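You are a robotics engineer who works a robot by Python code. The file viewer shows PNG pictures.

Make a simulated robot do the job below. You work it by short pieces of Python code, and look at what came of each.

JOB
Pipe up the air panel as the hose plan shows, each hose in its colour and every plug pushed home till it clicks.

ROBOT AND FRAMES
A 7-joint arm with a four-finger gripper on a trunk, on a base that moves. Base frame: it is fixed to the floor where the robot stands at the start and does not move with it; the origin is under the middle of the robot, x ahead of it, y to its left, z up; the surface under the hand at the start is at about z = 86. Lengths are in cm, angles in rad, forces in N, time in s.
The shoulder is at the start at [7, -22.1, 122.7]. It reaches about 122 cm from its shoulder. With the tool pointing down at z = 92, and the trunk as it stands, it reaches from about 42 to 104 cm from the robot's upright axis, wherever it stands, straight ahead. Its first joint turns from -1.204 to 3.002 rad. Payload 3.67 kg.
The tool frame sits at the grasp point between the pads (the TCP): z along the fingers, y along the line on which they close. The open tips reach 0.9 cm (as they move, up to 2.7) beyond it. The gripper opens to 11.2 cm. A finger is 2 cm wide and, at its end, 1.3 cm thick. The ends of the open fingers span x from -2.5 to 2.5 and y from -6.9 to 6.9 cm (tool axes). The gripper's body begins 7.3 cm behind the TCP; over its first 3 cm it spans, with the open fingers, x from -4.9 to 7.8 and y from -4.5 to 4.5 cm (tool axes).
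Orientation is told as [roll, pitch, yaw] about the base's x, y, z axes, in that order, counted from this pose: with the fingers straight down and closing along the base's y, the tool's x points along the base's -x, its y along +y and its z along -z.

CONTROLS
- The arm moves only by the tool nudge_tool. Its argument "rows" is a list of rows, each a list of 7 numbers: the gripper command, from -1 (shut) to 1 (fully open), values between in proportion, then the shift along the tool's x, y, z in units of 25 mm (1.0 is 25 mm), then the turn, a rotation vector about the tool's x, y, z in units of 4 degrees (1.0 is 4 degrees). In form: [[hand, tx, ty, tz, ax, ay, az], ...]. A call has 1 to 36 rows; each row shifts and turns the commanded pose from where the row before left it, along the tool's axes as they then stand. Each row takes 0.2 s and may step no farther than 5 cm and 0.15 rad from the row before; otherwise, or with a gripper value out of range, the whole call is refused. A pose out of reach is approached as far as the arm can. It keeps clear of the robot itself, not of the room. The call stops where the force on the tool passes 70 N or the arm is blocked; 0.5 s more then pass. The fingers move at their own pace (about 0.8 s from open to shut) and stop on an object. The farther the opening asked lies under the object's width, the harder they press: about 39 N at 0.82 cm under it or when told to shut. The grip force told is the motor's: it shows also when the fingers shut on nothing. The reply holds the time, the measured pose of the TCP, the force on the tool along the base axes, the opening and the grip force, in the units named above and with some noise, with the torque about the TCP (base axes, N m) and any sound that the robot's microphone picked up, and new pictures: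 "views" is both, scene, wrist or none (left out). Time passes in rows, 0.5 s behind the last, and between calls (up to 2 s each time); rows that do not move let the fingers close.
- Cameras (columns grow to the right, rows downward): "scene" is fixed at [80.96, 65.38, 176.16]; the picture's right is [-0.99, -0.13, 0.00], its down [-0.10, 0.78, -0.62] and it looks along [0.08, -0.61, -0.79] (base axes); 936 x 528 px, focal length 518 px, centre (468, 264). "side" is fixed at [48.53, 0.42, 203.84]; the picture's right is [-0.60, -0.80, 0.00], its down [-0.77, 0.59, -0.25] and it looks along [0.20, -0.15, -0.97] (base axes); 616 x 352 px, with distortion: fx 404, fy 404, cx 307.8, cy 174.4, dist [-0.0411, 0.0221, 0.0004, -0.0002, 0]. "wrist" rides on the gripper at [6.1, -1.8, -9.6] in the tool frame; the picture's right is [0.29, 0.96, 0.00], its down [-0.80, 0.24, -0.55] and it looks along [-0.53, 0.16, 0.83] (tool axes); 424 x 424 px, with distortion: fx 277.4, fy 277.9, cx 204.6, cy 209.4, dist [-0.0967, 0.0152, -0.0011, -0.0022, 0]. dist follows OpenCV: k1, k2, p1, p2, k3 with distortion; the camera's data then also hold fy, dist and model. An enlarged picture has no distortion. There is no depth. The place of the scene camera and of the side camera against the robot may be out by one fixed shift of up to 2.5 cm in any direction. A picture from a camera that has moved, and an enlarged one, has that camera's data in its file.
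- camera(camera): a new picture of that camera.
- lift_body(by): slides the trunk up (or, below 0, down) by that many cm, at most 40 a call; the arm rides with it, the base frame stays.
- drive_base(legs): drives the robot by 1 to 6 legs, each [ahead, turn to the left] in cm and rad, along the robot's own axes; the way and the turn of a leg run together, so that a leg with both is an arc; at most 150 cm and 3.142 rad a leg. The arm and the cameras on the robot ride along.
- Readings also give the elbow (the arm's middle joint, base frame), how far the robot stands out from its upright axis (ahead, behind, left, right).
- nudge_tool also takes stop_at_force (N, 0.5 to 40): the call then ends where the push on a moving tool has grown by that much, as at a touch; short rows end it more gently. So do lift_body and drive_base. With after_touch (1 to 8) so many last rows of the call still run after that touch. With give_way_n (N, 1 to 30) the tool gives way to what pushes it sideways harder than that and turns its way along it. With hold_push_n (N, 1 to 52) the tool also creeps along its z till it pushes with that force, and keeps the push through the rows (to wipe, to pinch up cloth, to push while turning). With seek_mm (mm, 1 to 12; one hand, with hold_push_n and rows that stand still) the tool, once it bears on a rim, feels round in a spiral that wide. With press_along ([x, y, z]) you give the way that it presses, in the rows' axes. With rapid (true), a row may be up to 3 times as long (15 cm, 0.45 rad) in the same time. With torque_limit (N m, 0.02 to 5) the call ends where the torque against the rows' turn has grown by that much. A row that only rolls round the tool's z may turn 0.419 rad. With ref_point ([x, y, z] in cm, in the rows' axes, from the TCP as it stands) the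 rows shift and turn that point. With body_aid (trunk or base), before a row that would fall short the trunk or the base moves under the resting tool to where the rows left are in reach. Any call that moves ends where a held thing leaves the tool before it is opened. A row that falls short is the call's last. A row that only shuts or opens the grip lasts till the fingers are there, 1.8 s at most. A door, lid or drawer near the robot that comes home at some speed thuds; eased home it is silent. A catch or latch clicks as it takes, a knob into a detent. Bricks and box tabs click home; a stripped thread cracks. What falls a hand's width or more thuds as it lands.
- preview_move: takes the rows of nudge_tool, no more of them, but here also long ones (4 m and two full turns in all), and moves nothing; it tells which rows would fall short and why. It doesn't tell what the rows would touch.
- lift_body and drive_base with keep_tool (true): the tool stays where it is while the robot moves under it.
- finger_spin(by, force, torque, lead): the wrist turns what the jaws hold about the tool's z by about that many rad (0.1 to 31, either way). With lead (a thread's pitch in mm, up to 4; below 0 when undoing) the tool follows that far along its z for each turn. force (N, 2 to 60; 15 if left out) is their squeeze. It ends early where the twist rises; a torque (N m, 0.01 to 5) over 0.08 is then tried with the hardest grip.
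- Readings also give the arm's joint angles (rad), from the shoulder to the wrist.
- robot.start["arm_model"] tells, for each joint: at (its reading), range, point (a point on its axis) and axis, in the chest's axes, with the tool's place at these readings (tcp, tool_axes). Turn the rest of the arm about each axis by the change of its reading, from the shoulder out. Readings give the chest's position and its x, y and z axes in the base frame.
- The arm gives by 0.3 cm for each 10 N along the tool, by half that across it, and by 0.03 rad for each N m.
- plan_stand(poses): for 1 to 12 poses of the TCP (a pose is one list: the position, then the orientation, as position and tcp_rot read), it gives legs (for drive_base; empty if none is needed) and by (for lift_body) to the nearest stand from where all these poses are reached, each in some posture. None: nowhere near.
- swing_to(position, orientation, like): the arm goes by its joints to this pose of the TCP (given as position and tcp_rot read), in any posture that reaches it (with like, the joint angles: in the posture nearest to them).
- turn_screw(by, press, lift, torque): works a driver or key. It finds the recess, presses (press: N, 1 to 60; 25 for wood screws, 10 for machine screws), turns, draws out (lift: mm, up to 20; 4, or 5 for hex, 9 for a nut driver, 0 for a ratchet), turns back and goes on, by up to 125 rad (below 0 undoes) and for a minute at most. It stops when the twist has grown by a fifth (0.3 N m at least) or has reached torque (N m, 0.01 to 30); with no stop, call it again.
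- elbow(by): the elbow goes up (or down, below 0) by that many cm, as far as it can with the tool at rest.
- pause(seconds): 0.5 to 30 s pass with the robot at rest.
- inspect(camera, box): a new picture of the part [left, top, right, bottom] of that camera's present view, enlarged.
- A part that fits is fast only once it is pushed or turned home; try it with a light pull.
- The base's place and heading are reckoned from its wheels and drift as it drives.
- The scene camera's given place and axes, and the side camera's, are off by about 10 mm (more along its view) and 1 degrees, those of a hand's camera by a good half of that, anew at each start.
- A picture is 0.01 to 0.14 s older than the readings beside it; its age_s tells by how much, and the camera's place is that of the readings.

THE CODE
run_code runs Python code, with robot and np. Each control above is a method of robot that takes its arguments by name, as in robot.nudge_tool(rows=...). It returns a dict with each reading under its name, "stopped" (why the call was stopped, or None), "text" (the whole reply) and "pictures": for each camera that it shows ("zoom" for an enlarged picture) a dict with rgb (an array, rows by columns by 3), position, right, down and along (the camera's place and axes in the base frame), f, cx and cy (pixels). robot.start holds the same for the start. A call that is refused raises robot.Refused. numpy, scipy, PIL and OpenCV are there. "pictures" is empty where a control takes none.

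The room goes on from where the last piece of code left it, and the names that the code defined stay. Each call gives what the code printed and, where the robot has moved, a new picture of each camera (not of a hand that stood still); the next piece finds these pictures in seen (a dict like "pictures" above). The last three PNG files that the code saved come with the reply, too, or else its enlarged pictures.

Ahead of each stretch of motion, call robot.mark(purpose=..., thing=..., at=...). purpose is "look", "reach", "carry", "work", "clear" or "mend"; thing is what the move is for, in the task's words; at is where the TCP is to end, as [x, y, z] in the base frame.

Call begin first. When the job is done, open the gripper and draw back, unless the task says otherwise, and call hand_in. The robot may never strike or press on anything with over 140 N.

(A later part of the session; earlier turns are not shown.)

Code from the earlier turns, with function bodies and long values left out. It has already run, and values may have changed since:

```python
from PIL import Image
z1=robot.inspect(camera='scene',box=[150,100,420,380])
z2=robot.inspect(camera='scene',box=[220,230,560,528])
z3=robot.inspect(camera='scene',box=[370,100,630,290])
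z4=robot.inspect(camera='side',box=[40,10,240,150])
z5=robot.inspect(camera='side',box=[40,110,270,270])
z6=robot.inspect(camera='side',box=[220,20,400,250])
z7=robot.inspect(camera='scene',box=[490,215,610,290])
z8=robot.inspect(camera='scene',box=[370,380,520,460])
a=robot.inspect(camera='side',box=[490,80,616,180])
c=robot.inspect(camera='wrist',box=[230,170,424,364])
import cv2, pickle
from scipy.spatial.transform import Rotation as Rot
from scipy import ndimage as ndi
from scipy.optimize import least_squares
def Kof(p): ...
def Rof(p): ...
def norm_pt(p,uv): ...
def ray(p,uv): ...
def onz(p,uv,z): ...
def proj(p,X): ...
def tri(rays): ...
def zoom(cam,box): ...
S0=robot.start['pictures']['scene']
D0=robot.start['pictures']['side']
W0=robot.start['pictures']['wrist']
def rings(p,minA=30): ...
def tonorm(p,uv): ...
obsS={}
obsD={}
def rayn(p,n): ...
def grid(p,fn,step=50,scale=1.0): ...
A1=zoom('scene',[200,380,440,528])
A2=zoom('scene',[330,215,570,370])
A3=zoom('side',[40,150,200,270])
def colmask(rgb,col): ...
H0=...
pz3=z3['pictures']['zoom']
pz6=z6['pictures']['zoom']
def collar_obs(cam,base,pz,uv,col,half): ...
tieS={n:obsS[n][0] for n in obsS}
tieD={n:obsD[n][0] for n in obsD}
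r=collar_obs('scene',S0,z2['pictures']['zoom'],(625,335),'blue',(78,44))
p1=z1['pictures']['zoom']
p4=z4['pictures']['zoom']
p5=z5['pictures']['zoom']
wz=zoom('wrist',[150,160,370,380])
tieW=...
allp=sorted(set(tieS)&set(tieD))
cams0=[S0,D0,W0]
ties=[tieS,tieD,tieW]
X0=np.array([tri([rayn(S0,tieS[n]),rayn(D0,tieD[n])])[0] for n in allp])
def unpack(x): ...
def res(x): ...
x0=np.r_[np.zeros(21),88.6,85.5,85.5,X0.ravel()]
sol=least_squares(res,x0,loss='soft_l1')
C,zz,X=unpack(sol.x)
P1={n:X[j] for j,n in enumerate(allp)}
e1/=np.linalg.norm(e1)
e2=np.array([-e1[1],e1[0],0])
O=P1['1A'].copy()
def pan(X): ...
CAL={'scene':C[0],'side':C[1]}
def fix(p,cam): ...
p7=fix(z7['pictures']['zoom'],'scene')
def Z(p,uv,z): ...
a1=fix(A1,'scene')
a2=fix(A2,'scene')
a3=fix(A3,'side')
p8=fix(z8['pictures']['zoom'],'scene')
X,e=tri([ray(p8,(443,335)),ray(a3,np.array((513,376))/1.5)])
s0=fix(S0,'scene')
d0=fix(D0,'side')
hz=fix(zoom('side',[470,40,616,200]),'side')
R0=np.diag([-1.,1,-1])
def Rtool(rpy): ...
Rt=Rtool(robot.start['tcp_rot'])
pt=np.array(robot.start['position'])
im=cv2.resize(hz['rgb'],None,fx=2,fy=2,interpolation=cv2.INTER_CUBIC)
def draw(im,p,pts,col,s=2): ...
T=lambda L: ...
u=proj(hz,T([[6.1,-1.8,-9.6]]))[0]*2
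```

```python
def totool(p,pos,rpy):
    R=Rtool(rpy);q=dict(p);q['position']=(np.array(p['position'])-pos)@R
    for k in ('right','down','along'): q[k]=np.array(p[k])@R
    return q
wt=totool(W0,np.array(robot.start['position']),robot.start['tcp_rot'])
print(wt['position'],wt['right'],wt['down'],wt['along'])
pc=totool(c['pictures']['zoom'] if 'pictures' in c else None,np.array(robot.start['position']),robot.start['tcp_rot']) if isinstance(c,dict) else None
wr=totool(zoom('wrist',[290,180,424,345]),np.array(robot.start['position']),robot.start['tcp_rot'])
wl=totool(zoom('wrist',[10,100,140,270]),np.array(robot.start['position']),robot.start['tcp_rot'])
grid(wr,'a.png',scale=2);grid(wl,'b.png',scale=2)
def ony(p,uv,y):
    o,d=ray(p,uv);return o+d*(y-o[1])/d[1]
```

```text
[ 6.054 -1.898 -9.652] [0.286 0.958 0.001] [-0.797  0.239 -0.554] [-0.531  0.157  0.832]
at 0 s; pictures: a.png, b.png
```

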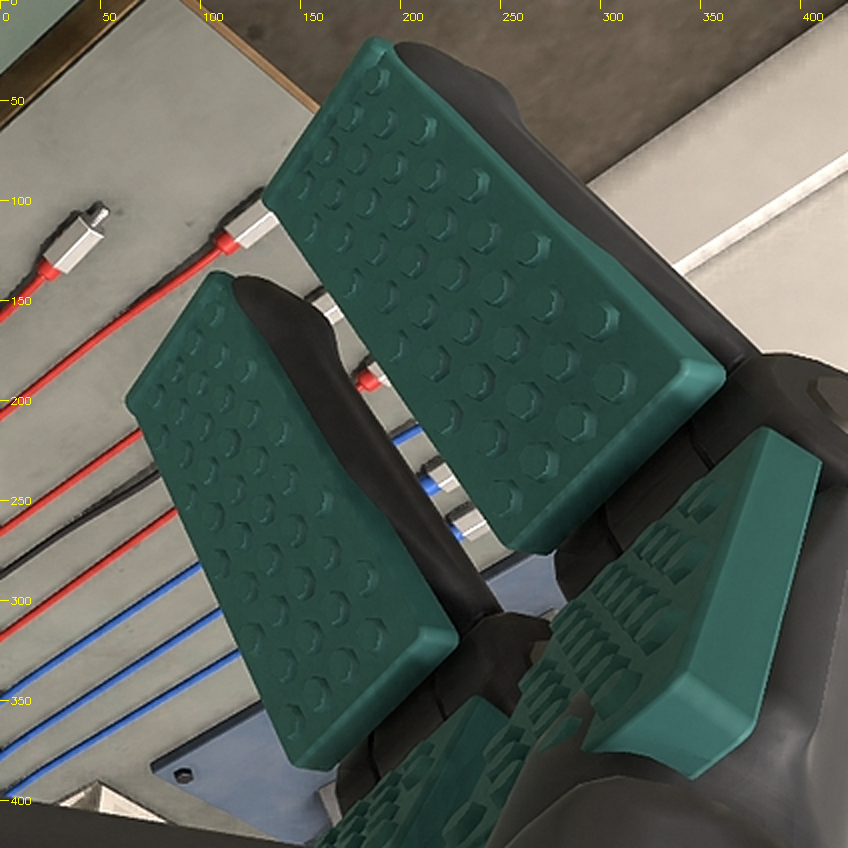

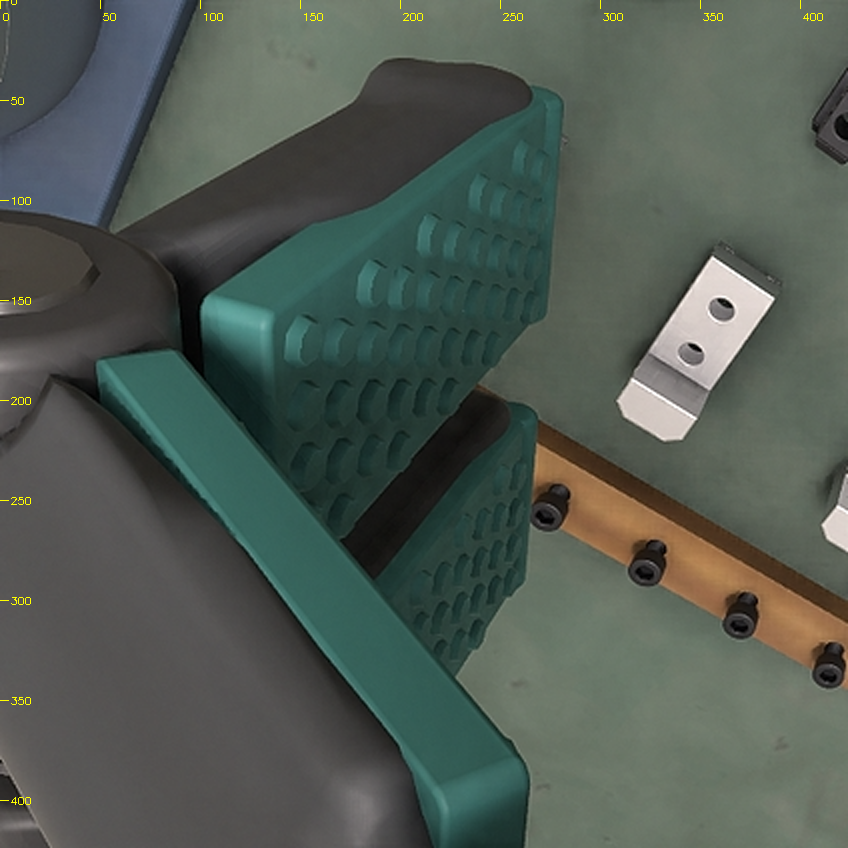

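```python
for nm,u in (('+x tip outer',(372,38)),('+x tip inner',(263,203)),('+x base outer',(682,362)),('+x base inner',(503,549)),('-x tip inner',(208,272)),('-x tip outer',(126,404)),('-x base inner',(420,632)),('-x base outer',(290,765))):
    print('R',nm,ony(wr,np.array(u)/2,5.6))
for nm,u in (('+x tip outer',(562,97)),('+x tip inner',(547,318)),('+x base outer',(274,316)),('-x tip inner',(536,412)),('-x tip outer',(525,585))):
    print('L',nm,ony(wl,np.array(u)/2,-5.6))
AM=robot.start['arm_model']
q_at=np.array(AM['at']);JP=np.array(AM['point']);JA=np.array(AM['axis']);JA/=np.linalg.norm(JA,axis=1)[:,None];JR=np.array(AM['range'])
def rod(a,t):
    K=np.array([[0,-a[2],a[1]],[a[2],0,-a[0]],[-a[1],a[0],0]]);return np.eye(3)+np.sin(t)*K+(1-np.cos(t))*K@K
TA=np.array(AM['tool_axes']).T
def fk(q,full=False):
    R=np.eye(3);t=np.zeros(3);pts=[];axs=[]
    for i in range(7):
        pts.append(R@JP[i]+t);axs.append(R@JA[i])
        Ri=rod(JA[i],q[i]-q_at[i]);t=R@(JP[i]-Ri@JP[i])+t;R=R@Ri
    p=R@np.array(AM['tcp'])+t
    return (p,R@TA,np.array(pts),np.array(axs)) if full else (p,R@TA)
print(fk(robot.start['joint angles'],True))
print(robot.start['text'][:1500])
```

```text
R +x tip outer [2.513 5.6   0.386]
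R +x tip inner [0.681 5.6   0.343]
R +x base outer [ 2.555  5.6   -3.756]
R +x base inner [ 0.794  5.6   -3.783]
R -x tip inner [-0.278  5.6    0.443]
R -x tip outer [-2.06   5.6    0.338]
R -x base inner [-0.152  5.6   -3.779]
R -x base outer [-1.885  5.6   -3.788]
L +x tip outer [ 1.39  -5.6    3.315]
L +x tip inner [-1.072 -5.6    3.443]
L +x base outer [ 1.543 -5.6   -2.215]
L -x tip inner [-2.198 -5.6    3.331]
L -x tip outer [-4.773 -5.6    3.477]
(array([ 42.637, -59.67 ,  -1.598]), array([[-1.,  0.,  0.],
       [ 0.,  1., -0.],
       [-0., -0., -1.]]), array([[  6.99 , -13.56 ,   0.01 ],
       [  6.99 , -22.1  ,   0.02 ],
       [ 11.096, -22.608,  15.061],
       [ 22.844, -26.654,  49.466],
       [ 30.498, -38.288,  42.033],
       [ 42.634, -59.661,  20.552],
       [ 42.635, -59.661,  15.052]]), array([[ 0.   , -1.   ,  0.   ],
       [ 0.965, -0.   , -0.263],
       [ 0.263, -0.033,  0.964],
       [ 0.762,  0.62 , -0.187],
       [ 0.372, -0.655, -0.658],
       [-0.87 , -0.494, -0.   ],
       [ 0.   , -0.   , -1.   ]]))
time_s: 0.0
position: [42.7, -59.65, 120.96]
tcp_rot: [0.001, 0.0, 0.002]
ft_force: [-0.1, -0.6, 0.8]
wrist_torque: [-0.01, -0.01, 0.03]
finger_gap: 11.19
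gripper_force: 0.1
joint angles: [2.875, 0.033, -0.901, 2.112, 0.251, -0.852, -1.054]
elbow: [22.67, -26.9, 172.17]
trunk travel left (down, up): [-67.5, 16.5]
robot x, y, heading: [-0.16, -0.03, 0.002]
stands out: [49.2, 28.0, 30.0, 67.6]
chest position: [-0.01, -0.03, 122.72]
chest axes: [[1.0, 0.0, -0.0001], [0.0, 1.0, 0.0004], [0.0001, -0.0004, 1.0]]
at 0 s; pictures: none, as the robot has not moved
```

```python
WN={'position':np.array([6.1,-1.8,-9.6])}
Rw0=Rof(wt);U,_,Vt=np.linalg.svd(Rw0);Rw0=U@Vt;tw0=np.array(wt['position'])
padobs=[(1,1,'o','t',tonorm(wr,np.array((372,38))/2)),(1,1,'i','t',tonorm(wr,np.array((263,203))/2)),(1,1,'o','b',tonorm(wr,np.array((682,362))/2)),(1,1,'i','b',tonorm(wr,np.array((503,549))/2)),
(1,-1,'i','t',tonorm(wr,np.array((208,272))/2)),(1,-1,'o','t',tonorm(wr,np.array((126,404))/2)),(1,-1,'i','b',tonorm(wr,np.array((420,632))/2)),(1,-1,'o','b',tonorm(wr,np.array((290,765))/2)),
(-1,1,'o','t',tonorm(wl,np.array((562,97))/2)),(-1,1,'i','t',tonorm(wl,np.array((547,318))/2)),(-1,1,'o','b',tonorm(wl,np.array((274,316))/2)),(-1,-1,'i','t',tonorm(wl,np.array((536,412))/2)),(-1,-1,'o','t',tonorm(wl,np.array((525,585))/2))]
def padres(R,t,g):
    r=[]
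    for sy,sx,io,tb,n in padobs:
        X=np.array([sx*(g[0] if io=='o' else g[1]) if tb=='t' else sx*(g[5] if io=='o' else g[6]),sy*(5.6+(g[4] if tb=='b' else 0)),g[2] if tb=='t' else g[3]])
        Y=(X-t)@R;r+=list((Y[:2]/Y[2]-n)/0.003)
    return r
def rs(x):
    R=Rot.from_rotvec(x[:3]).as_matrix()@Rw0;t=tw0+x[3:6]
    return np.r_[padres(R,t,x[6:]),x[:3]/0.01,x[3:6]/0.5,(x[8]-0.85)/0.05,x[10]/0.1]
s=least_squares(rs,np.r_[np.zeros(6),2.45,.55,.85,-3.5,0,2.45,.55]);print(s.x,s.cost);print(s.fun)
print(tw0+s.x[3:6])
HE=(Rot.from_rotvec(s.x[:3]).as_matrix()@Rw0,tw0+s.x[3:6])
```

```text
[-0.002  0.003  0.006  0.292 -0.61  -0.351  2.501  0.496  0.854 -3.531  0.128  2.465  0.521] 4.024559573320753
[-0.092 -0.227 -0.499 -0.276  0.059  0.115 -0.199 -0.365  1.169  0.548 -0.267  0.183  0.112 -0.083 -0.181  0.394  0.064 -0.105 -0.526 -0.042  0.101
  0.173  0.376  0.259 -0.199 -0.662 -0.23   0.28   0.611  0.583 -1.221 -0.701  0.07   1.283]
[  6.345  -2.509 -10.002]
at 0 s; pictures: none, as the robot has not moved
```

```python
print('cabinet',[Z(d0,u,z) for u,z in (((0,197),0),((100,275),0),((133,350),0),((0,197),85),((40,310),85),((55,350),85))])
up=np.array([0,0,1.])
def W(a,b,z): 
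    v=O+a*e1+b*e2;v[2]=z;return v
def hdir(deg): return np.cos(np.radians(deg))*e2-np.sin(np.radians(deg))*e1   # deg to the left of e2
def Rpitch(deg,pitch):
    # tool z points along heading deg, pitched down by pitch; tool x is up when level
    h=hdir(deg);c,s=np.cos(np.radians(pitch)),np.sin(np.radians(pitch))
    z=c*h-s*up;x=s*h+c*up;return np.array([x,np.cross(z,x),z]).T
def ik(p,R,q0,it=60,ns=0.15):
    q=np.array(q0,float);mid=JR.mean(1);half=(JR[:,1]-JR[:,0])/2
    for k in range(it):
        pp,RR,pts,axs=fk(q,True)
        e=np.r_[(p-pp)/30,Rot.from_matrix(R@RR.T).as_rotvec()]
        J=np.vstack([np.cross(axs,pp-pts).T/30,axs.T])
        Ji=J.T@np.linalg.inv(J@J.T+1e-3*np.eye(6))
        u=(q-mid)/half;g=-u**5/half
        dq=Ji@e+(ns*(np.eye(7)-Ji@J)@g if k<it-8 else 0)
        dq*=min(1,0.3/ (np.abs(dq).max()+1e-9));q=np.clip(q+dq,JR[:,0],JR[:,1])
    pp,RR,pts,axs=fk(q,True)
    return q,np.linalg.norm(p-pp)+30*np.linalg.norm(Rot.from_matrix(R@RR.T).as_rotvec()),pts[3]
keys=[('gR4',W(72,35,87.5),Rpitch(0,22)),('gK',W(56,41,87.5),Rpitch(0,22)),('iGO',W(-12.7,17.5,93.5),Rpitch(0,112)),('iGOup',W(-12.7,12,118),Rpitch(0,105)),('tp',W(15,-9,88),Rpitch(90,90)),('h2B',W(4,2,93.3),Rpitch(0,2)),
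('gB4',W(69,42,87.5),Rpitch(0,22)),('iSI',W(25,17.5,93.5),Rpitch(0,112)),('tp2',W(25,-9,88),Rpitch(0,90)),('h4A',W(12,-2,93.3),Rpitch(0,2)),('tp3',W(41,-2,88),Rpitch(0,90)),('hN',W(28,0,93.3),Rpitch(0,2)),('h5A',W(16,-2,93.3),Rpitch(0,2)),('hF',W(-16.6,0,93.3),Rpitch(0,2))]
def evalstand(a,b,psi,zc,verbose=False):
    c=W(a,b,zc);h=hdir(psi);Rc=np.array([h,np.cross(up,h),up]).T
    q=np.array([2.2,0.4,-0.9,1.5,0.25,-0.85,1.5]);worst=9;out=[]
    for n,p,R in keys:
        q,e,el=ik(Rc.T@(p-c),Rc.T@R,q,it=45,ns=0.6)
        m=np.minimum(q-JR[:,0],JR[:,1]-q);mm=m.min()-e
        out.append((mm,n,int(m.argmin())+1))
        if verbose: print(n,q,round(e,2),pan(Rc@el+c))
    return sorted(out)[:3]
import time
t=time.time();evalstand(0,-65,10,122.7,True);print(time.time()-t)
```

```text
cabinet [array([-100.158,   50.946,    0.   ]), array([-54.865,  -2.297,   0.   ]), array([-44.842, -41.014,   0.   ]), array([-40.136,  17.567,  85.   ]), array([-31.85, -18.73,  85.  ]), array([-28.994, -30.534,  85.   ])]
gR4 [ 1.316  1.27   1.31   1.061  1.122 -0.112  0.612] 0.0 [ 65.325 -28.184 117.097]
gK [1.081 1.147 1.742 1.188 0.215 0.205 1.348] 0.0 [ 61.951 -24.588 111.679]
iGO [1.662 0.315 1.213 1.182 2.103 1.52  0.946] 0.0 [ 24.425  -2.4   126.058]
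iGOup [2.011 0.382 1.215 1.407 2.237 1.59  1.095] 0.0 [ 28.599  -6.794 142.664]
tp [ 1.896  1.023  0.882  2.308  1.418  1.157 -0.137] 0.0 [ 57.817 -18.56  129.976]
h2B [ 0.805  0.851  1.682  2.303 -0.649  1.604  1.592] 0.0 [ 52.013 -21.34   97.364]
gB4 [ 1.211  1.12   1.519  0.866  0.134 -0.094  1.528] 0.0 [ 60.881 -22.582 113.436]
iSI [ 2.046 -0.117 -0.536  1.419  0.526 -1.194  2.724] 0.0 [  8.112  -8.187 143.652]
tp2 [ 2.368  0.063 -0.264  2.311  1.134 -0.154  1.953] 0.0 [ 17.99  -15.395 157.341]
h4A [ 1.05   1.031  1.324  2.417 -0.655  1.669  1.801] 0.0 [ 58.276 -21.852 107.138]
tp3 [1.576 1.505 1.298 2.068 1.441 1.336 0.753] 0.0 [ 70.208 -38.458 121.792]
hN [ 1.235  1.393  1.12   2.389 -0.732  1.352  2.028] 0.0 [ 68.427 -34.433 117.134]
h5A [ 0.879  1.143  1.501  2.431 -0.7    1.548  1.784] 0.0 [ 62.34  -27.579 106.65 ]
hF [ 0.54   0.333  1.96   2.084 -0.863  1.566  1.221] 0.0 [ 29.438 -25.239  80.342]
0.6843099594116211
at 0 s; pictures: none, as the robot has not moved
```

```python
rs_=[]
for a_ in (0,12,24):
  for b_ in (-62,-68,-74):
    for psi in (0,20,40):
      for zc in (122.7,135):
        r=evalstand(a_,b_,psi,zc);rs_.append((round(r[0][0],2),a_,b_,psi,zc,[(round(m,2),n,j) for m,n,j in r]))
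for r in sorted(rs_,reverse=True)[:20]: print(r)
print(pan([0,0,0]))
```

```text
(np.float64(0.29), 24, -68, 20, 135, [(np.float64(0.29), 'h4A', 6), (np.float64(0.35), 'hN', 4), (np.float64(0.36), 'tp2', 4)])
(np.float64(0.29), 12, -68, 20, 135, [(np.float64(0.29), 'gR4', 7), (np.float64(0.3), 'tp2', 4), (np.float64(0.31), 'hN', 4)])
(np.float64(0.25), 24, -62, 20, 135, [(np.float64(0.25), 'tp2', 4), (np.float64(0.28), 'hN', 4), (np.float64(0.32), 'tp3', 4)])
(np.float64(0.24), 12, -62, 0, 135, [(np.float64(0.24), 'iGO', 2), (np.float64(0.33), 'hN', 4), (np.float64(0.34), 'tp2', 4)])
(np.float64(0.23), 12, -74, 20, 135, [(np.float64(0.23), 'gR4', 3), (np.float64(0.37), 'h4A', 6), (np.float64(0.4), 'hN', 4)])
(np.float64(0.2), 12, -74, 20, 122.7, [(np.float64(0.2), 'h4A', 6), (np.float64(0.21), 'iSI', 7), (np.float64(0.21), 'hN', 4)])
(np.float64(0.17), 0, -74, 20, 122.7, [(np.float64(0.17), 'h5A', 4), (np.float64(0.18), 'h4A', 4), (np.float64(0.23), 'hN', 4)])
(np.float64(0.16), 0, -62, 0, 135, [(np.float64(0.16), 'iSI', 7), (np.float64(0.3), 'h5A', 4), (np.float64(0.32), 'h4A', 4)])
(np.float64(0.13), 12, -62, 0, 122.7, [(np.float64(0.13), 'hN', 4), (np.float64(0.17), 'h5A', 4), (np.float64(0.21), 'h4A', 4)])
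(np.float64(0.13), 12, -68, 0, 122.7, [(np.float64(0.13), 'iGO', 2), (np.float64(0.24), 'hN', 4), (np.float64(0.27), 'h5A', 4)])
(np.float64(0.12), 0, -68, 0, 122.7, [(np.float64(0.12), 'iSI', 7), (np.float64(0.2), 'h5A', 4), (np.float64(0.22), 'h4A', 4)])
(np.float64(0.1), 12, -68, 20, 122.7, [(np.float64(0.1), 'hN', 4), (np.float64(0.12), 'h5A', 4), (np.float64(0.16), 'h4A', 4)])
(np.float64(0.1), 0, -62, 0, 122.7, [(np.float64(0.1), 'h5A', 4), (np.float64(0.12), 'h4A', 4), (np.float64(0.13), 'hN', 4)])
(np.float64(0.07), 0, -68, 20, 122.7, [(np.float64(0.07), 'h5A', 4), (np.float64(0.08), 'h4A', 4), (np.float64(0.13), 'hN', 4)])
(np.float64(0.06), 0, -68, 40, 135, [(np.float64(0.06), 'gB4', 1), (np.float64(0.13), 'h4A', 6), (np.float64(0.14), 'h5A', 6)])
(np.float64(-0.37), 24, -74, 40, 122.7, [(np.float64(-0.37), 'gR4', 7), (np.float64(0.07), 'h4A', 6), (np.float64(0.11), 'h2B', 6)])
(np.float64(-0.57), 12, -68, 0, 135, [(np.float64(-0.57), 'iGO', 2), (np.float64(-0.37), 'iSI', 7), (np.float64(0.17), 'tp2', 2)])
(np.float64(-0.72), 24, -68, 20, 122.7, [(np.float64(-0.72), 'h4A', 6), (np.float64(0.16), 'hN', 4), (np.float64(0.24), 'h5A', 4)])
(np.float64(-2.41), 24, -74, 20, 122.7, [(np.float64(-2.41), 'iGO', 6), (np.float64(0.12), 'h4A', 6), (np.float64(0.24), 'iGOup', 6)])
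(np.float64(-3.88), 0, -74, 0, 122.7, [(np.float64(-3.88), 'gB4', 4), (np.float64(0.09), 'iSI', 7), (np.float64(0.23), 'iGO', 2)])
[ 62.069 -74.465   0.   ]
at 0 s; pictures: none, as the robot has not moved
```

```python
from scipy.spatial.transform import Slerp
def rows_from(poses,p0,R0_,grips):
    rows=[];p=np.array(p0,float);R=R0_
    for (pp,RR),g in zip(poses,grips):
        t=R.T@(pp-p)/2.5;w=Rot.from_matrix(R.T@RR).as_rotvec()/np.radians(4)
        rows.append([float(g),*map(float,t),*map(float,w)]);p=pp;R=RR
    return rows
def seg(p0,R0_,p1,R1,n):
    w=Rot.from_matrix(R0_.T@R1).as_rotvec()
    return [(p0+(p1-p0)*k/n,R0_@Rot.from_rotvec(w*k/n).as_matrix()) for k in range(1,n+1)]
st=robot.start
def virt(a,b,psi,zc):
    c=W(a,b,zc);h=hdir(psi);Rc=np.array([h,np.cross(up,h),up]).T
    c0=np.array(st['chest position'])
    return lambda p,R:(Rc.T@(p-c)+c0,Rc.T@R)
v=virt(20,-68,20,135)
p0=np.array(st['position']);Rs=Rtool(st['tcp_rot'])
pg,Rg=v(W(72,35,87.5),Rpitch(0,22))
print(pg,Rg)
for sgn in (1,-1):
    pm=np.array([68,-50,100.]);Rm=Rot.from_euler('z',sgn*80 if sgn>0 else -100,degrees=True).as_matrix()@Rs
    pm2=np.array([80,-52,90.]);Rm2=v(pg,Rpitch(0,70))[1]
    ps=seg(p0,Rs,pm,Rm,4)+seg(pm,Rm,pm2,Rm2,4)+seg(pm2,Rm2,pg,Rg,4)
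    r=robot.preview_move(rows=rows_from(ps,p0,Rs,[0]*len(ps)));print(r)
```

```text
[ 78.993 -84.122  75.22 ] [[ 0.352 -0.342  0.871]
 [-0.128 -0.94  -0.317]
 [ 0.927 -0.    -0.375]]
{'stopped': None, 'text': 'every row is in reach', 'every row is in reach': '', 'pictures': {}}
{'stopped': None, 'text': 'every row is in reach', 'every row is in reach': '', 'pictures': {}}
at 0 s; pictures: scene, wrist, side
```

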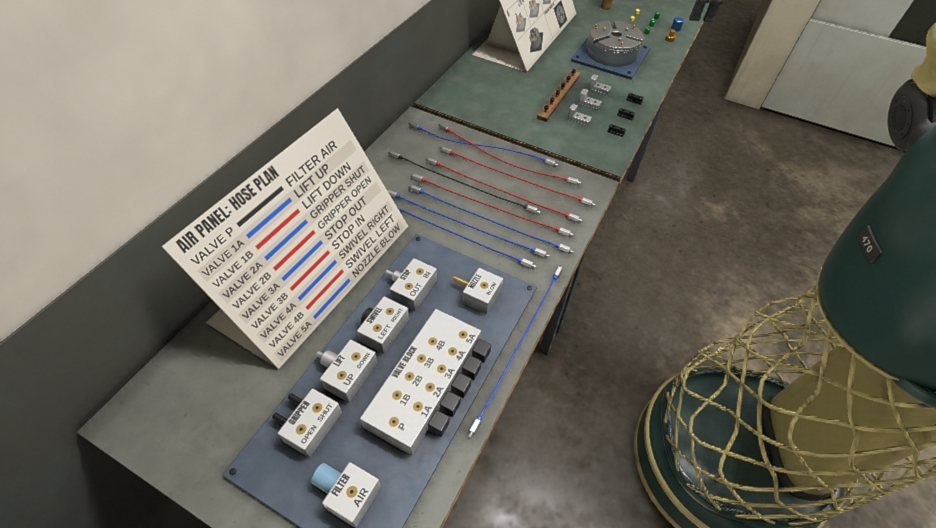

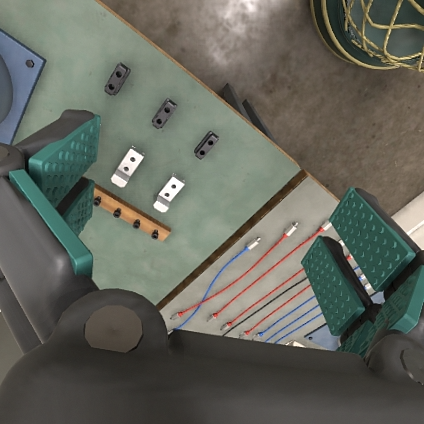

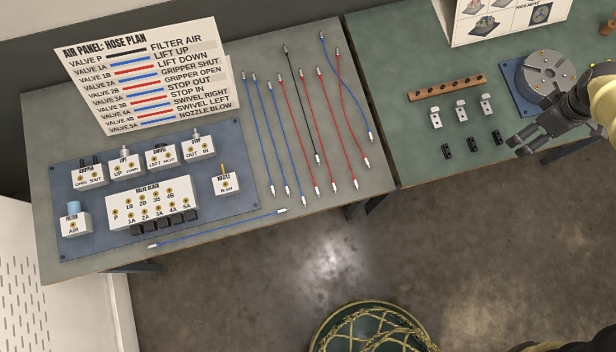

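```python
def cyc(v,sgn,port,vport,gp):
    pg,Rg=v(W(*gp,87.5),Rpitch(0,22))
    pm=np.array([68,-50,100.]);Rm=Rot.from_euler('z',80 if sgn>0 else -100,degrees=True).as_matrix()@Rs
    pm2=np.array([80,-52,90.]);Rm2=v(pg,Rpitch(0,70))[1]
    K=[(p0,Rs),(pm,Rm),(pm2,Rm2),(pg,Rg),v(W(gp[0]-15,15,120),Rpitch(0,70)),v(W(port,10,118),Rpitch(0,100)),v(W(port,17.5,93.5),Rpitch(0,112)),v(W(port,17.5,108),Rpitch(0,112)),v(W(15,-9,105),Rpitch(0,90)),v(W(15,-9,88),Rpitch(0,90)),v(W(vport,-5,103),Rpitch(0,45)),v(W(vport,2,93.3),Rpitch(0,2))]
    ps=[]
    for i in range(len(K)-1): ps+=seg(*K[i],*K[i+1],3)
    return robot.preview_move(rows=rows_from(ps,p0,Rs,[0]*len(ps)))['text']
for stand in ((20,-68,20,135),(26,-68,30,135),(20,-68,20,122.7),(14,-66,20,130)):
    v=virt(*stand)
    for sgn in (1,-1):
        print(stand,sgn,cyc(v,sgn,-12.7,4,(72,35)),'|',cyc(v,sgn,25,8,(52,31)))
```

```text
(20, -68, 20, 135) 1 every row is in reach | would fall short: row 28, 29, 30, 31, 32, 33 (row 28: the arm would meet the robot's body; short by 0.8 cm and 0.035 rad; another posture of the arm reaches the last pose; with body_aid the robot looks for a place from which the rows are in reach)
(20, -68, 20, 135) -1 would fall short: row 14, 15, 16, 17, 18, 19, 20, 21, 22, 23, 24, 25 (row 14: the arm would meet the robot's body; short by 7.0 cm and 0.052 rad; another posture of the arm reaches the last pose; with body_aid the robot looks for a place from which the rows are in reach) | would fall short: row 9, 10, 28, 29, 30, 31, 32, 33 (row 9: joint 5 at its end (1 is at the shoulder); short by 4.9 cm and 0.209 rad; another posture of the arm reaches the last pose; with body_aid the robot looks for a place from which the rows are in reach)
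(26, -68, 30, 135) 1 every row is in reach | would fall short: row 29, 30, 31 (row 29: the arm would meet the robot's body; short by 5.3 cm and 0.262 rad; another posture of the arm reaches the last pose; with body_aid the robot looks for a place from which the rows are in reach)
(26, -68, 30, 135) -1 would fall short: row 14, 15, 16, 17, 18, 19, 20, 21, 22, 23, 24, 25 (row 14: the arm would meet the robot's body; short by 5.1 cm and 0.035 rad; another posture of the arm reaches the last pose; with body_aid the robot looks for a place from which the rows are in reach) | would fall short: row 9, 10 (row 9: joint 5 at its end (1 is at the shoulder); short by 8.3 cm and 0.262 rad; another posture of the arm reaches the last pose; with body_aid the robot looks for a place from which the rows are in reach)
(20, -68, 20, 122.7) 1 would fall short: row 15, 28, 29, 30, 31, 32 (row 15: the arm would meet the robot's body; short by 12.4 cm and 0.087 rad; another posture of the arm reaches the last pose; with body_aid the robot looks for a place from which the rows are in reach) | would fall short: row 28, 29, 30, 31, 32, 33 (row 28: the arm would meet the robot's body; short by 0.5 cm and 0.017 rad; another posture of the arm reaches the last pose; with body_aid the robot looks for a place from which the rows are in reach)
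(20, -68, 20, 122.7) -1 would fall short: row 13, 14, 15, 16, 17, 18, 19, 20, 21, 22, 23, 24, 25, 26, 27, 28, 29, 30, 31, 32, 33 (row 13: the arm would meet the robot's body; short by 13.9 cm and 0.105 rad; another posture of the arm reaches the last pose; with body_aid the robot looks for a place from which the rows are in reach) | would fall short: row 9 (row 9: joint 5 at its end (1 is at the shoulder); short by 1.8 cm and 0.122 rad; another posture of the arm reaches the last pose; with body_aid the robot looks for a place from which the rows are in reach)
(14, -66, 20, 130) 1 every row is in reach | would fall short: row 29, 30, 31 (row 29: the arm would meet the robot's body; short by 5.6 cm and 0.262 rad; another posture of the arm reaches the last pose; with body_aid the robot looks for a place from which the rows are in reach)
(14, -66, 20, 130) -1 would fall short: row 13, 14, 15, 16, 17, 18, 19, 20, 21, 22, 23, 24 (row 13: the arm would meet the robot's body; short by 6.4 cm and 0.052 rad; another posture of the arm reaches the last pose; with body_aid the robot looks for a place from which the rows are in reach) | would fall short: row 29, 30, 31, 32, 33 (row 29: the arm would meet the robot's body; short by 5.6 cm and 0.262 rad; another posture of the arm reaches the last pose; with body_aid the robot looks for a place from which the rows are in reach)
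at 0 s; pictures: scene, wrist, side
```

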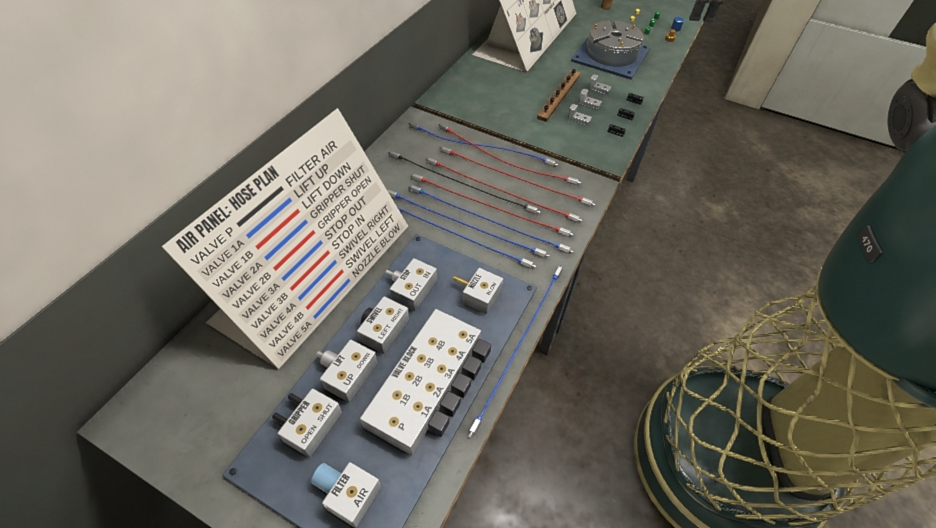

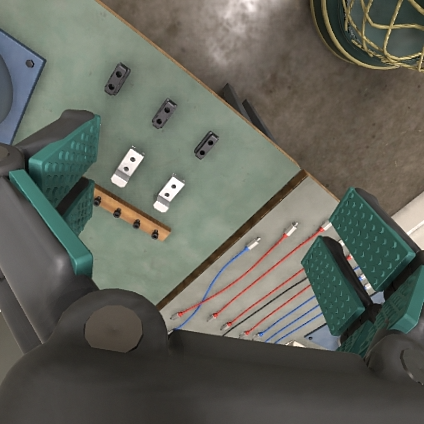

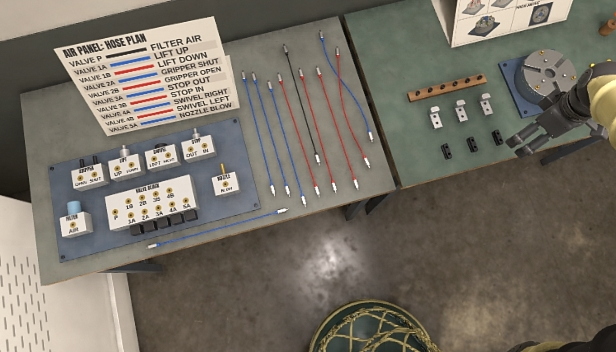

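```python
import re
def cyc2(v,port,vport,gp,tp):
    pg,Rg=v(W(*gp,87.5),Rpitch(0,22))
    Rm2=v(pg,Rpitch(0,80))[1]
    yaw=np.degrees(np.arctan2(-Rm2[1,0],-Rm2[0,0]))%360
    pm=(p0+pg)/2+np.array([5,0,5]);Rm=Rot.from_euler('z',yaw/2,degrees=True).as_matrix()@Rs
    pm2=pg+np.array([-3,5,12])
    K=[(p0,Rs),(pm,Rm),(pm2,Rm2),(pg,Rg),v(W(gp[0]-15,15,120),Rpitch(0,70)),v(W(port,10,118),Rpitch(0,100)),v(W(port,17.5,93.5),Rpitch(0,112)),v(W(port,17.5,108),Rpitch(0,112)),v(W(tp[0],tp[1],105),Rpitch(tp[2],90)),v(W(tp[0],tp[1],88),Rpitch(tp[2],90)),v(W(vport,-5,103),Rpitch(0,45)),v(W(vport,2,93.3),Rpitch(0,2))]
    ps=[]
    for i in range(len(K)-1): ps+=seg(*K[i],*K[i+1],3)
    t=robot.preview_move(rows=rows_from(ps,p0,Rs,[0]*len(ps)))['text']
    if t.startswith('every'): return 'ok'
    m=re.search(r'row ([\d, ]+) \(row \d+: (.*?);',t);L=m.group(1).split(', ');return f"{L[0]}..{L[-1]}({len(L)}) {m.group(2)[:22]}"
t=time.time()
for psi in (35,55,75):
  for (sa,sb) in ((25,-55),(38,-55),(25,-62),(38,-62)):   # shoulder place
    for zc in (125,136):
        h=hdir(psi);ax=W(sa,sb,0)-7*h+22.1*np.cross(up,h);pa=pan(ax)
        v=virt(pa[0],pa[1],psi,zc)
        print(psi,(sa,sb),pa[:2].round(),zc,cyc2(v,-12.7,4,(72,35),(10,-9,45)),'|',cyc2(v,25,8,(52,31),(25,-9,0)),'|',cyc2(v,13,28,(69,42),(41,-2,0)))
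print(time.time()-t)
```

```text
35 (25, -55) [ 11. -73.] 125 6..8(3) joint 1, 7 at its end  | ok | 6..33(8) joint 7 at its end (1 
35 (25, -55) [ 11. -73.] 136 6..8(3) joint 7 at its end (1  | ok | 6..10(5) joint 7 at its end (1 
35 (38, -55) [ 24. -73.] 125 ok | 29..31(3) the arm would meet the | 9..33(6) joint 5 at its end (1 
35 (38, -55) [ 24. -73.] 136 ok | 30..30(1) the arm would meet the | 9..33(5) joint 5 at its end (1 
35 (25, -62) [ 11. -80.] 125 6..33(25) joint 7 at its end (1  | 30..30(1) the arm would meet the | 6..33(8) joint 7 at its end (1 
35 (25, -62) [ 11. -80.] 136 6..10(5) joint 7 at its end (1  | ok | 6..33(8) joint 7 at its end (1 
35 (38, -62) [ 24. -80.] 125 6..21(6) joint 7 at its end (1  | 30..30(1) the arm would meet the | 6..33(4) joint 7 at its end (1 
35 (38, -62) [ 24. -80.] 136 6..21(7) joint 7 at its end (1  | 30..30(1) the arm would meet the | 6..33(5) joint 7 at its end (1 
55 (25, -55) [ 18. -77.] 125 5..14(10) joint 1, 7 at its end  | 6..8(3) joint 1, 7 at its end  | 6..33(16) joint 1, 7 at its end 
55 (25, -55) [ 18. -77.] 136 5..13(9) joint 1, 7 at its end  | 6..7(2) joint 1, 7 at its end  | 6..24(10) joint 1, 7 at its end 
55 (38, -55) [ 31. -77.] 125 6..9(4) joint 1, 7 at its end  | ok | 6..32(6) joint 1, 7 at its end 
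55 (38, -55) [ 31. -77.] 136 6..8(3) joint 1, 7 at its end  | ok | 6..8(3) joint 1, 7 at its end 
55 (25, -62) [ 18. -84.] 125 5..13(9) joint 1, 7 at its end  | 6..8(3) joint 1, 7 at its end  | 6..33(8) joint 1, 7 at its end 
55 (25, -62) [ 18. -84.] 136 6..13(8) joint 1, 7 at its end  | 6..7(2) joint 1, 7 at its end  | 6..33(8) joint 7 at its end (1 
55 (38, -62) [ 31. -84.] 125 6..21(8) joint 1, 7 at its end  | ok | 6..33(4) joint 7 at its end (1 
55 (38, -62) [ 31. -84.] 136 6..21(7) joint 1, 7 at its end  | ok | 6..33(6) joint 7 at its end (1 
75 (25, -55) [ 26. -78.] 125 5..25(12) joint 1, 7 at its end  | 5..25(18) joint 1, 7 at its end  | 5..33(22) joint 1, 7 at its end 
75 (25, -55) [ 26. -78.] 136 5..14(10) joint 1, 7 at its end  | 5..9(5) joint 1, 7 at its end  | 5..28(16) joint 1, 7 at its end 
75 (38, -55) [ 39. -78.] 125 5..13(9) joint 1, 7 at its end  | 6..8(3) joint 1, 7 at its end  | 5..32(16) joint 1, 7 at its end 
75 (38, -55) [ 39. -78.] 136 5..13(9) joint 1, 7 at its end  | 6..8(3) joint 1, 7 at its end  | 5..24(11) joint 1, 7 at its end 
75 (25, -62) [ 26. -85.] 125 5..25(12) joint 1, 7 at its end  | 5..25(17) joint 1, 7 at its end  | 5..29(18) joint 1, 7 at its end 
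75 (25, -62) [ 26. -85.] 136 5..14(10) joint 1, 7 at its end  | 5..10(6) joint 1, 7 at its end  | 5..28(16) joint 1, 7 at its end 
75 (38, -62) [ 39. -85.] 125 5..21(13) joint 1, 7 at its end  | 6..8(3) joint 1, 7 at its end  | 5..26(13) joint 1, 7 at its end 
75 (38, -62) [ 39. -85.] 136 5..21(13) joint 1, 7 at its end  | 6..8(3) joint 1, 7 at its end  | 5..24(10) joint 1, 7 at its end 
76.0523772239685
at 0 s; pictures: scene, wrist, side
```

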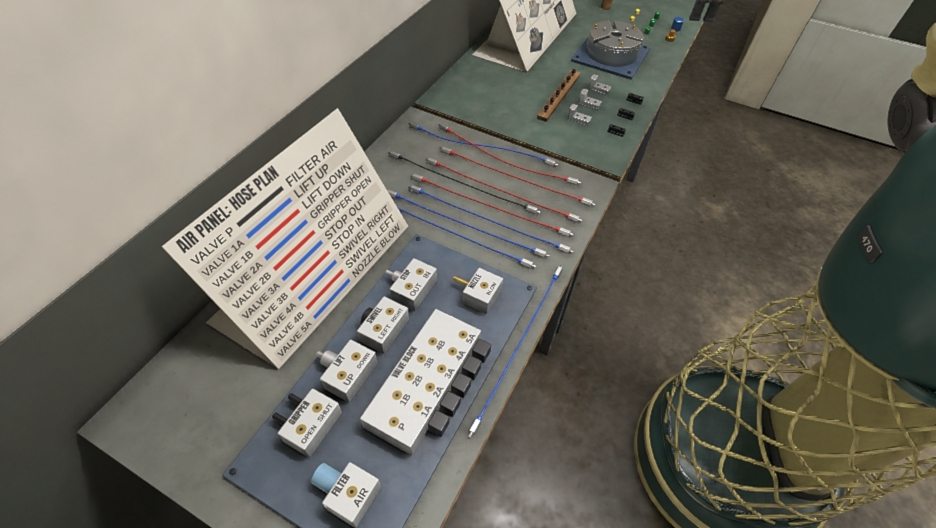

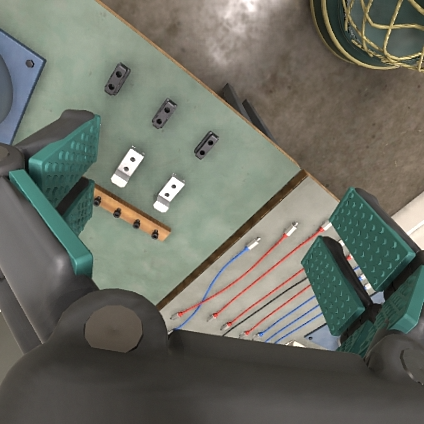

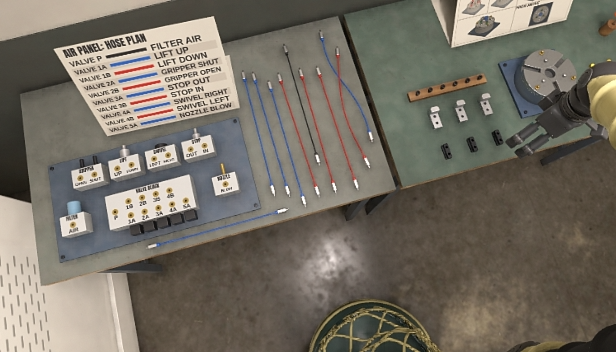

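```python
print(evalstand(20,-69,27,133,True))
tgt=W(20,-69,0);th=np.arctan2(hdir(27)[1],hdir(27)[0]);print(tgt,th)
def odo(legs,x=-0.16,y=-0.03,t=0.002):
    for d,a in legs:
        if abs(a)<1e-6: x+=d*np.cos(t);y+=d*np.sin(t)
        else: x+=d/a*(np.sin(t+a)-np.sin(t));y-=d/a*(np.cos(t+a)-np.cos(t));t+=a
    return np.array([x,y,t])
s=least_squares(lambda u:odo([[6,u[0]],[u[1],0],[6,u[2]]])-np.array([tgt[0],tgt[1],th]),[1,30,-1])
legs=[[6,float(s.x[0])],[float(s.x[1]),0],[6,float(s.x[2])]];print(legs)
robot.mark(purpose='reach',thing='red hose, far plug',at=[float(v) for v in W(64.8,29,88)])
r=robot.lift_body(by=10);print(r['text'])
r=robot.drive_base(legs=legs);print(r['text'])
```

```text
gR4 [ 2.967  2.007 -0.032  1.28   0.113  0.222  1.152] 3.46 [ 78.582 -31.573 110.669]
gK [ 2.967  2.208 -0.049  1.379  0.175  0.474  0.836] 31.79 [ 74.493 -35.414 101.8  ]
iGO [ 2.967  2.566 -0.583  1.866  1.634  2.007  2.101] 112.52 [ 62.427 -44.879  88.479]
iGOup [ 2.967  2.566 -0.548  1.961  2.37   2.007  3.002] 132.16 [ 62.473 -44.769  88.525]
tp [ 2.967  2.566 -0.342  2.247  0.719  2.007 -0.37 ] 31.62 [ 62.807 -44.169  88.834]
h2B [ 2.967  2.566 -0.607  2.072 -1.041  1.221  1.207] 29.32 [ 62.399 -44.955  88.449]
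gB4 [ 2.967  2.098 -0.053  1.175  0.499  0.265  0.61 ] 28.16 [ 76.923 -33.252 106.475]
iSI [ 2.967  2.279 -0.278  1.795  1.381  2.007  1.114] 64.56 [ 72.303 -37.361  98.381]
tp2 [ 2.967  2.452 -0.177  2.261  0.782  2.007  1.074] 19.38 [ 67.147 -41.058  92.493]
h4A [ 2.967  2.566 -0.575  2.163 -1.061  1.235  1.294] 13.22 [ 62.438 -44.853  88.49 ]
tp3 [ 2.967  1.918 -0.107  2.109  1.13   1.51   1.011] 0.06 [ 79.773 -30.204 114.631]
hN [ 2.883  2.334 -0.404  2.24  -0.954  1.195  1.541] 0.0 [ 71.95  -41.639  96.437]
h5A [ 2.967  2.566 -0.521  2.192 -1.046  1.209  1.331] 6.25 [ 62.511 -44.684  88.563]
hF [ 2.967  2.566 -0.762  1.979 -1.116  1.297  1.022] 59.41 [ 62.25  -45.473  88.276]
[(np.float64(-132.1564667218804), 'iGOup', 1), (np.float64(-112.5150973365209), 'iGO', 1), (np.float64(-64.56447963572387), 'iSI', 1)]
[20.27  37.267  0.   ] 0.10226473725314453
[[6, 1.214674449097968], [32.60445699861166, 0], [6, -1.1144097118448235]]
time_s: 1.8
position: [42.64, -59.77, 130.91]
tcp_rot: [0.003, 0.0, 0.002]
ft_force: [0.2, -0.5, -0.7]
wrist_torque: [-0.01, 0.0, -0.03]
finger_gap: 11.19
gripper_force: 0.0
joint angles: [2.875, 0.033, -0.899, 2.112, 0.25, -0.853, -1.052]
elbow: [22.83, -26.79, 182.25]
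trunk travel left (down, up): [-77.5, 6.5]
robot x, y, heading: [-0.16, -0.03, 0.002]
stands out: [49.2, 28.0, 30.0, 67.6]
chest position: [-0.05, -0.05, 132.56]
chest axes: [[1.0, 0.0, -0.0003], [0.0, 1.0, 0.0008], [0.0003, -0.0008, 1.0]]
time_s: 10.1
position: [68.82, -18.55, 130.97]
tcp_rot: [0.001, 0.001, 0.093]
ft_force: [0.7, -0.6, -0.2]
wrist_torque: [0.02, 0.0, 0.01]
finger_gap: 11.19
gripper_force: 0.1
joint angles: [2.878, 0.033, -0.899, 2.112, 0.248, -0.853, -1.051]
elbow: [46.11, 12.4, 182.03]
trunk travel left (down, up): [-77.4, 6.6]
robot x, y, heading: [20.68, 36.91, 0.093]
stands out: [49.2, 28.0, 30.0, 67.6]
chest position: [20.68, 36.93, 132.51]
chest axes: [[0.9958, 0.092, -0.0001], [-0.092, 0.9958, 0.0007], [0.0001, -0.0007, 1.0]]
at 10 s; pictures: scene, wrist, side
```

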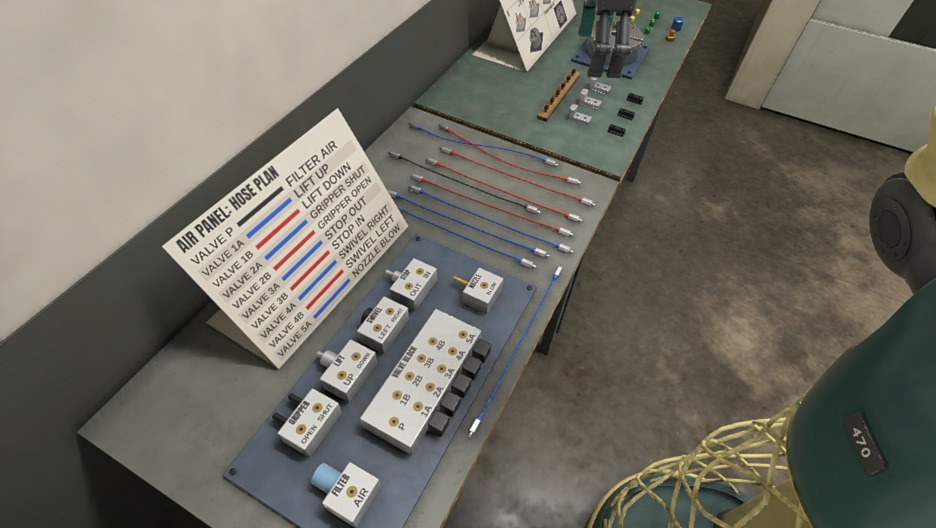

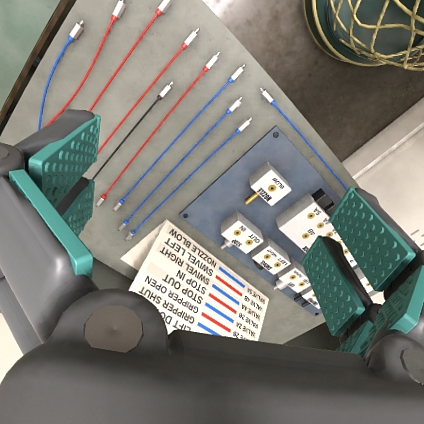

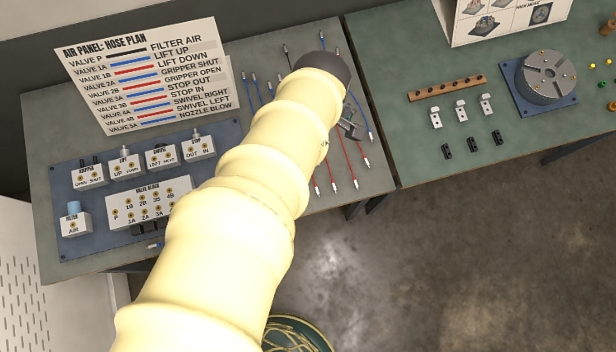

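```python
def pose_avg(n=6):
    ps=[];Rs_=[]
    for i in range(n):
        r=robot.camera(camera='wrist');
        if 'position' in r: ps.append(r['position']);Rs_.append(r['tcp_rot'])
        else: ps.append(r['pictures']['wrist']['position']);Rs_.append(r['pictures']['wrist']['along'])
    return np.array(ps),np.array(Rs_),r
ps,rs2,rr=pose_avg();print(rr.keys());print(ps,rs2)
print(seen['wrist']['position'],r['position'])
```

```text
dict_keys(['stopped', 'text', 'taken', 'pictures'])
[[ 62.96 -20.96 140.57]
 [ 62.96 -20.96 140.57]
 [ 62.96 -20.96 140.57]
 [ 62.96 -20.96 140.57]
 [ 62.96 -20.96 140.57]
 [ 62.96 -20.96 140.57]] [[ 0.513  0.208 -0.833]
 [ 0.513  0.208 -0.833]
 [ 0.513  0.208 -0.833]
 [ 0.513  0.208 -0.833]
 [ 0.513  0.208 -0.833]
 [ 0.513  0.208 -0.833]]
[ 62.96 -20.96 140.57] [68.82, -18.55, 130.97]
at 10 s; pictures: none, as the robot has not moved
```

```python
LOG=[(st['position'],st['tcp_rot'],{k:np.array(W0[k]) for k in ('position','right','down','along')})]
def orth(R):
    U,_,Vt=np.linalg.svd(R);return U@Vt
def logpair(r,p): LOG.append((r['position'],r['tcp_rot'],{k:np.array(p[k]) for k in ('position','right','down','along')}))
logpair(r,seen['wrist'])
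def mount():
    ts=[];Rr=[]
    for pos,rpy,p in LOG:
        R=Rtool(rpy);ts.append((p['position']-np.array(pos))@R);Rr.append(R.T@orth(Rof(p)))
    return orth(np.mean(Rr,0)),np.mean(ts,0),np.std(ts,0)
print(mount())
MN=(mount()[0],np.array([6.1,-1.8,-9.6])*0.5+0.5*mount()[1])
def toolof(p):
    R=orth(Rof(p))@MN[0].T;return np.array(p['position'])-R@MN[1],R
def fixw(p):
    t,R=toolof(p);q=dict(p);q['position']=t+R@HE[1];q['right'],q['down'],q['along']=(R@HE[0]).T;return q
PT={n:P1[n].copy() for n in P1}
def wtile(base,X,half=36):
    u=proj(fixw(base),X)[0]
    if not(5<u[0]<419 and 5<u[1]<419): return None
    l=min(max(u[0]-half,0),424-2*half);t=min(max(u[1]-half,0),424-2*half)
    return zoom('wrist',[l,t,l+2*half,t+2*half])
base=seen['wrist'];tiles=[]
for n in ['NOZZLE','STOP_IN','STOP_OUT','SW_RIGHT','SW_LEFT','5A','4B','B1n','B2n','B3n','R1n','R2n','R4n','B4n','B5n','B2f','B3f','R1f','bBR','bFR']:
    q=wtile(base,PT[n]);im=q['rgb'].copy();e=proj(fixw(q),PT[n])[0]
    cv2.circle(im,(int(e[0]),int(e[1])),5,(0,255,0),2);cv2.putText(im,n,(5,25),0,0.9,(255,255,0),2);tiles.append(cv2.resize(im,(280,280)))
Image.fromarray(np.vstack([np.hstack(tiles[i:i+5]) for i in range(0,20,5)])).save('a.png')
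```

```text
(array([[ 0.286, -0.797, -0.531],
       [ 0.958,  0.239,  0.158],
       [ 0.001, -0.554,  0.832]]), array([ 6.061, -1.872, -9.624]), array([0.007, 0.026, 0.028]))
at 10 s; pictures: a.png
```

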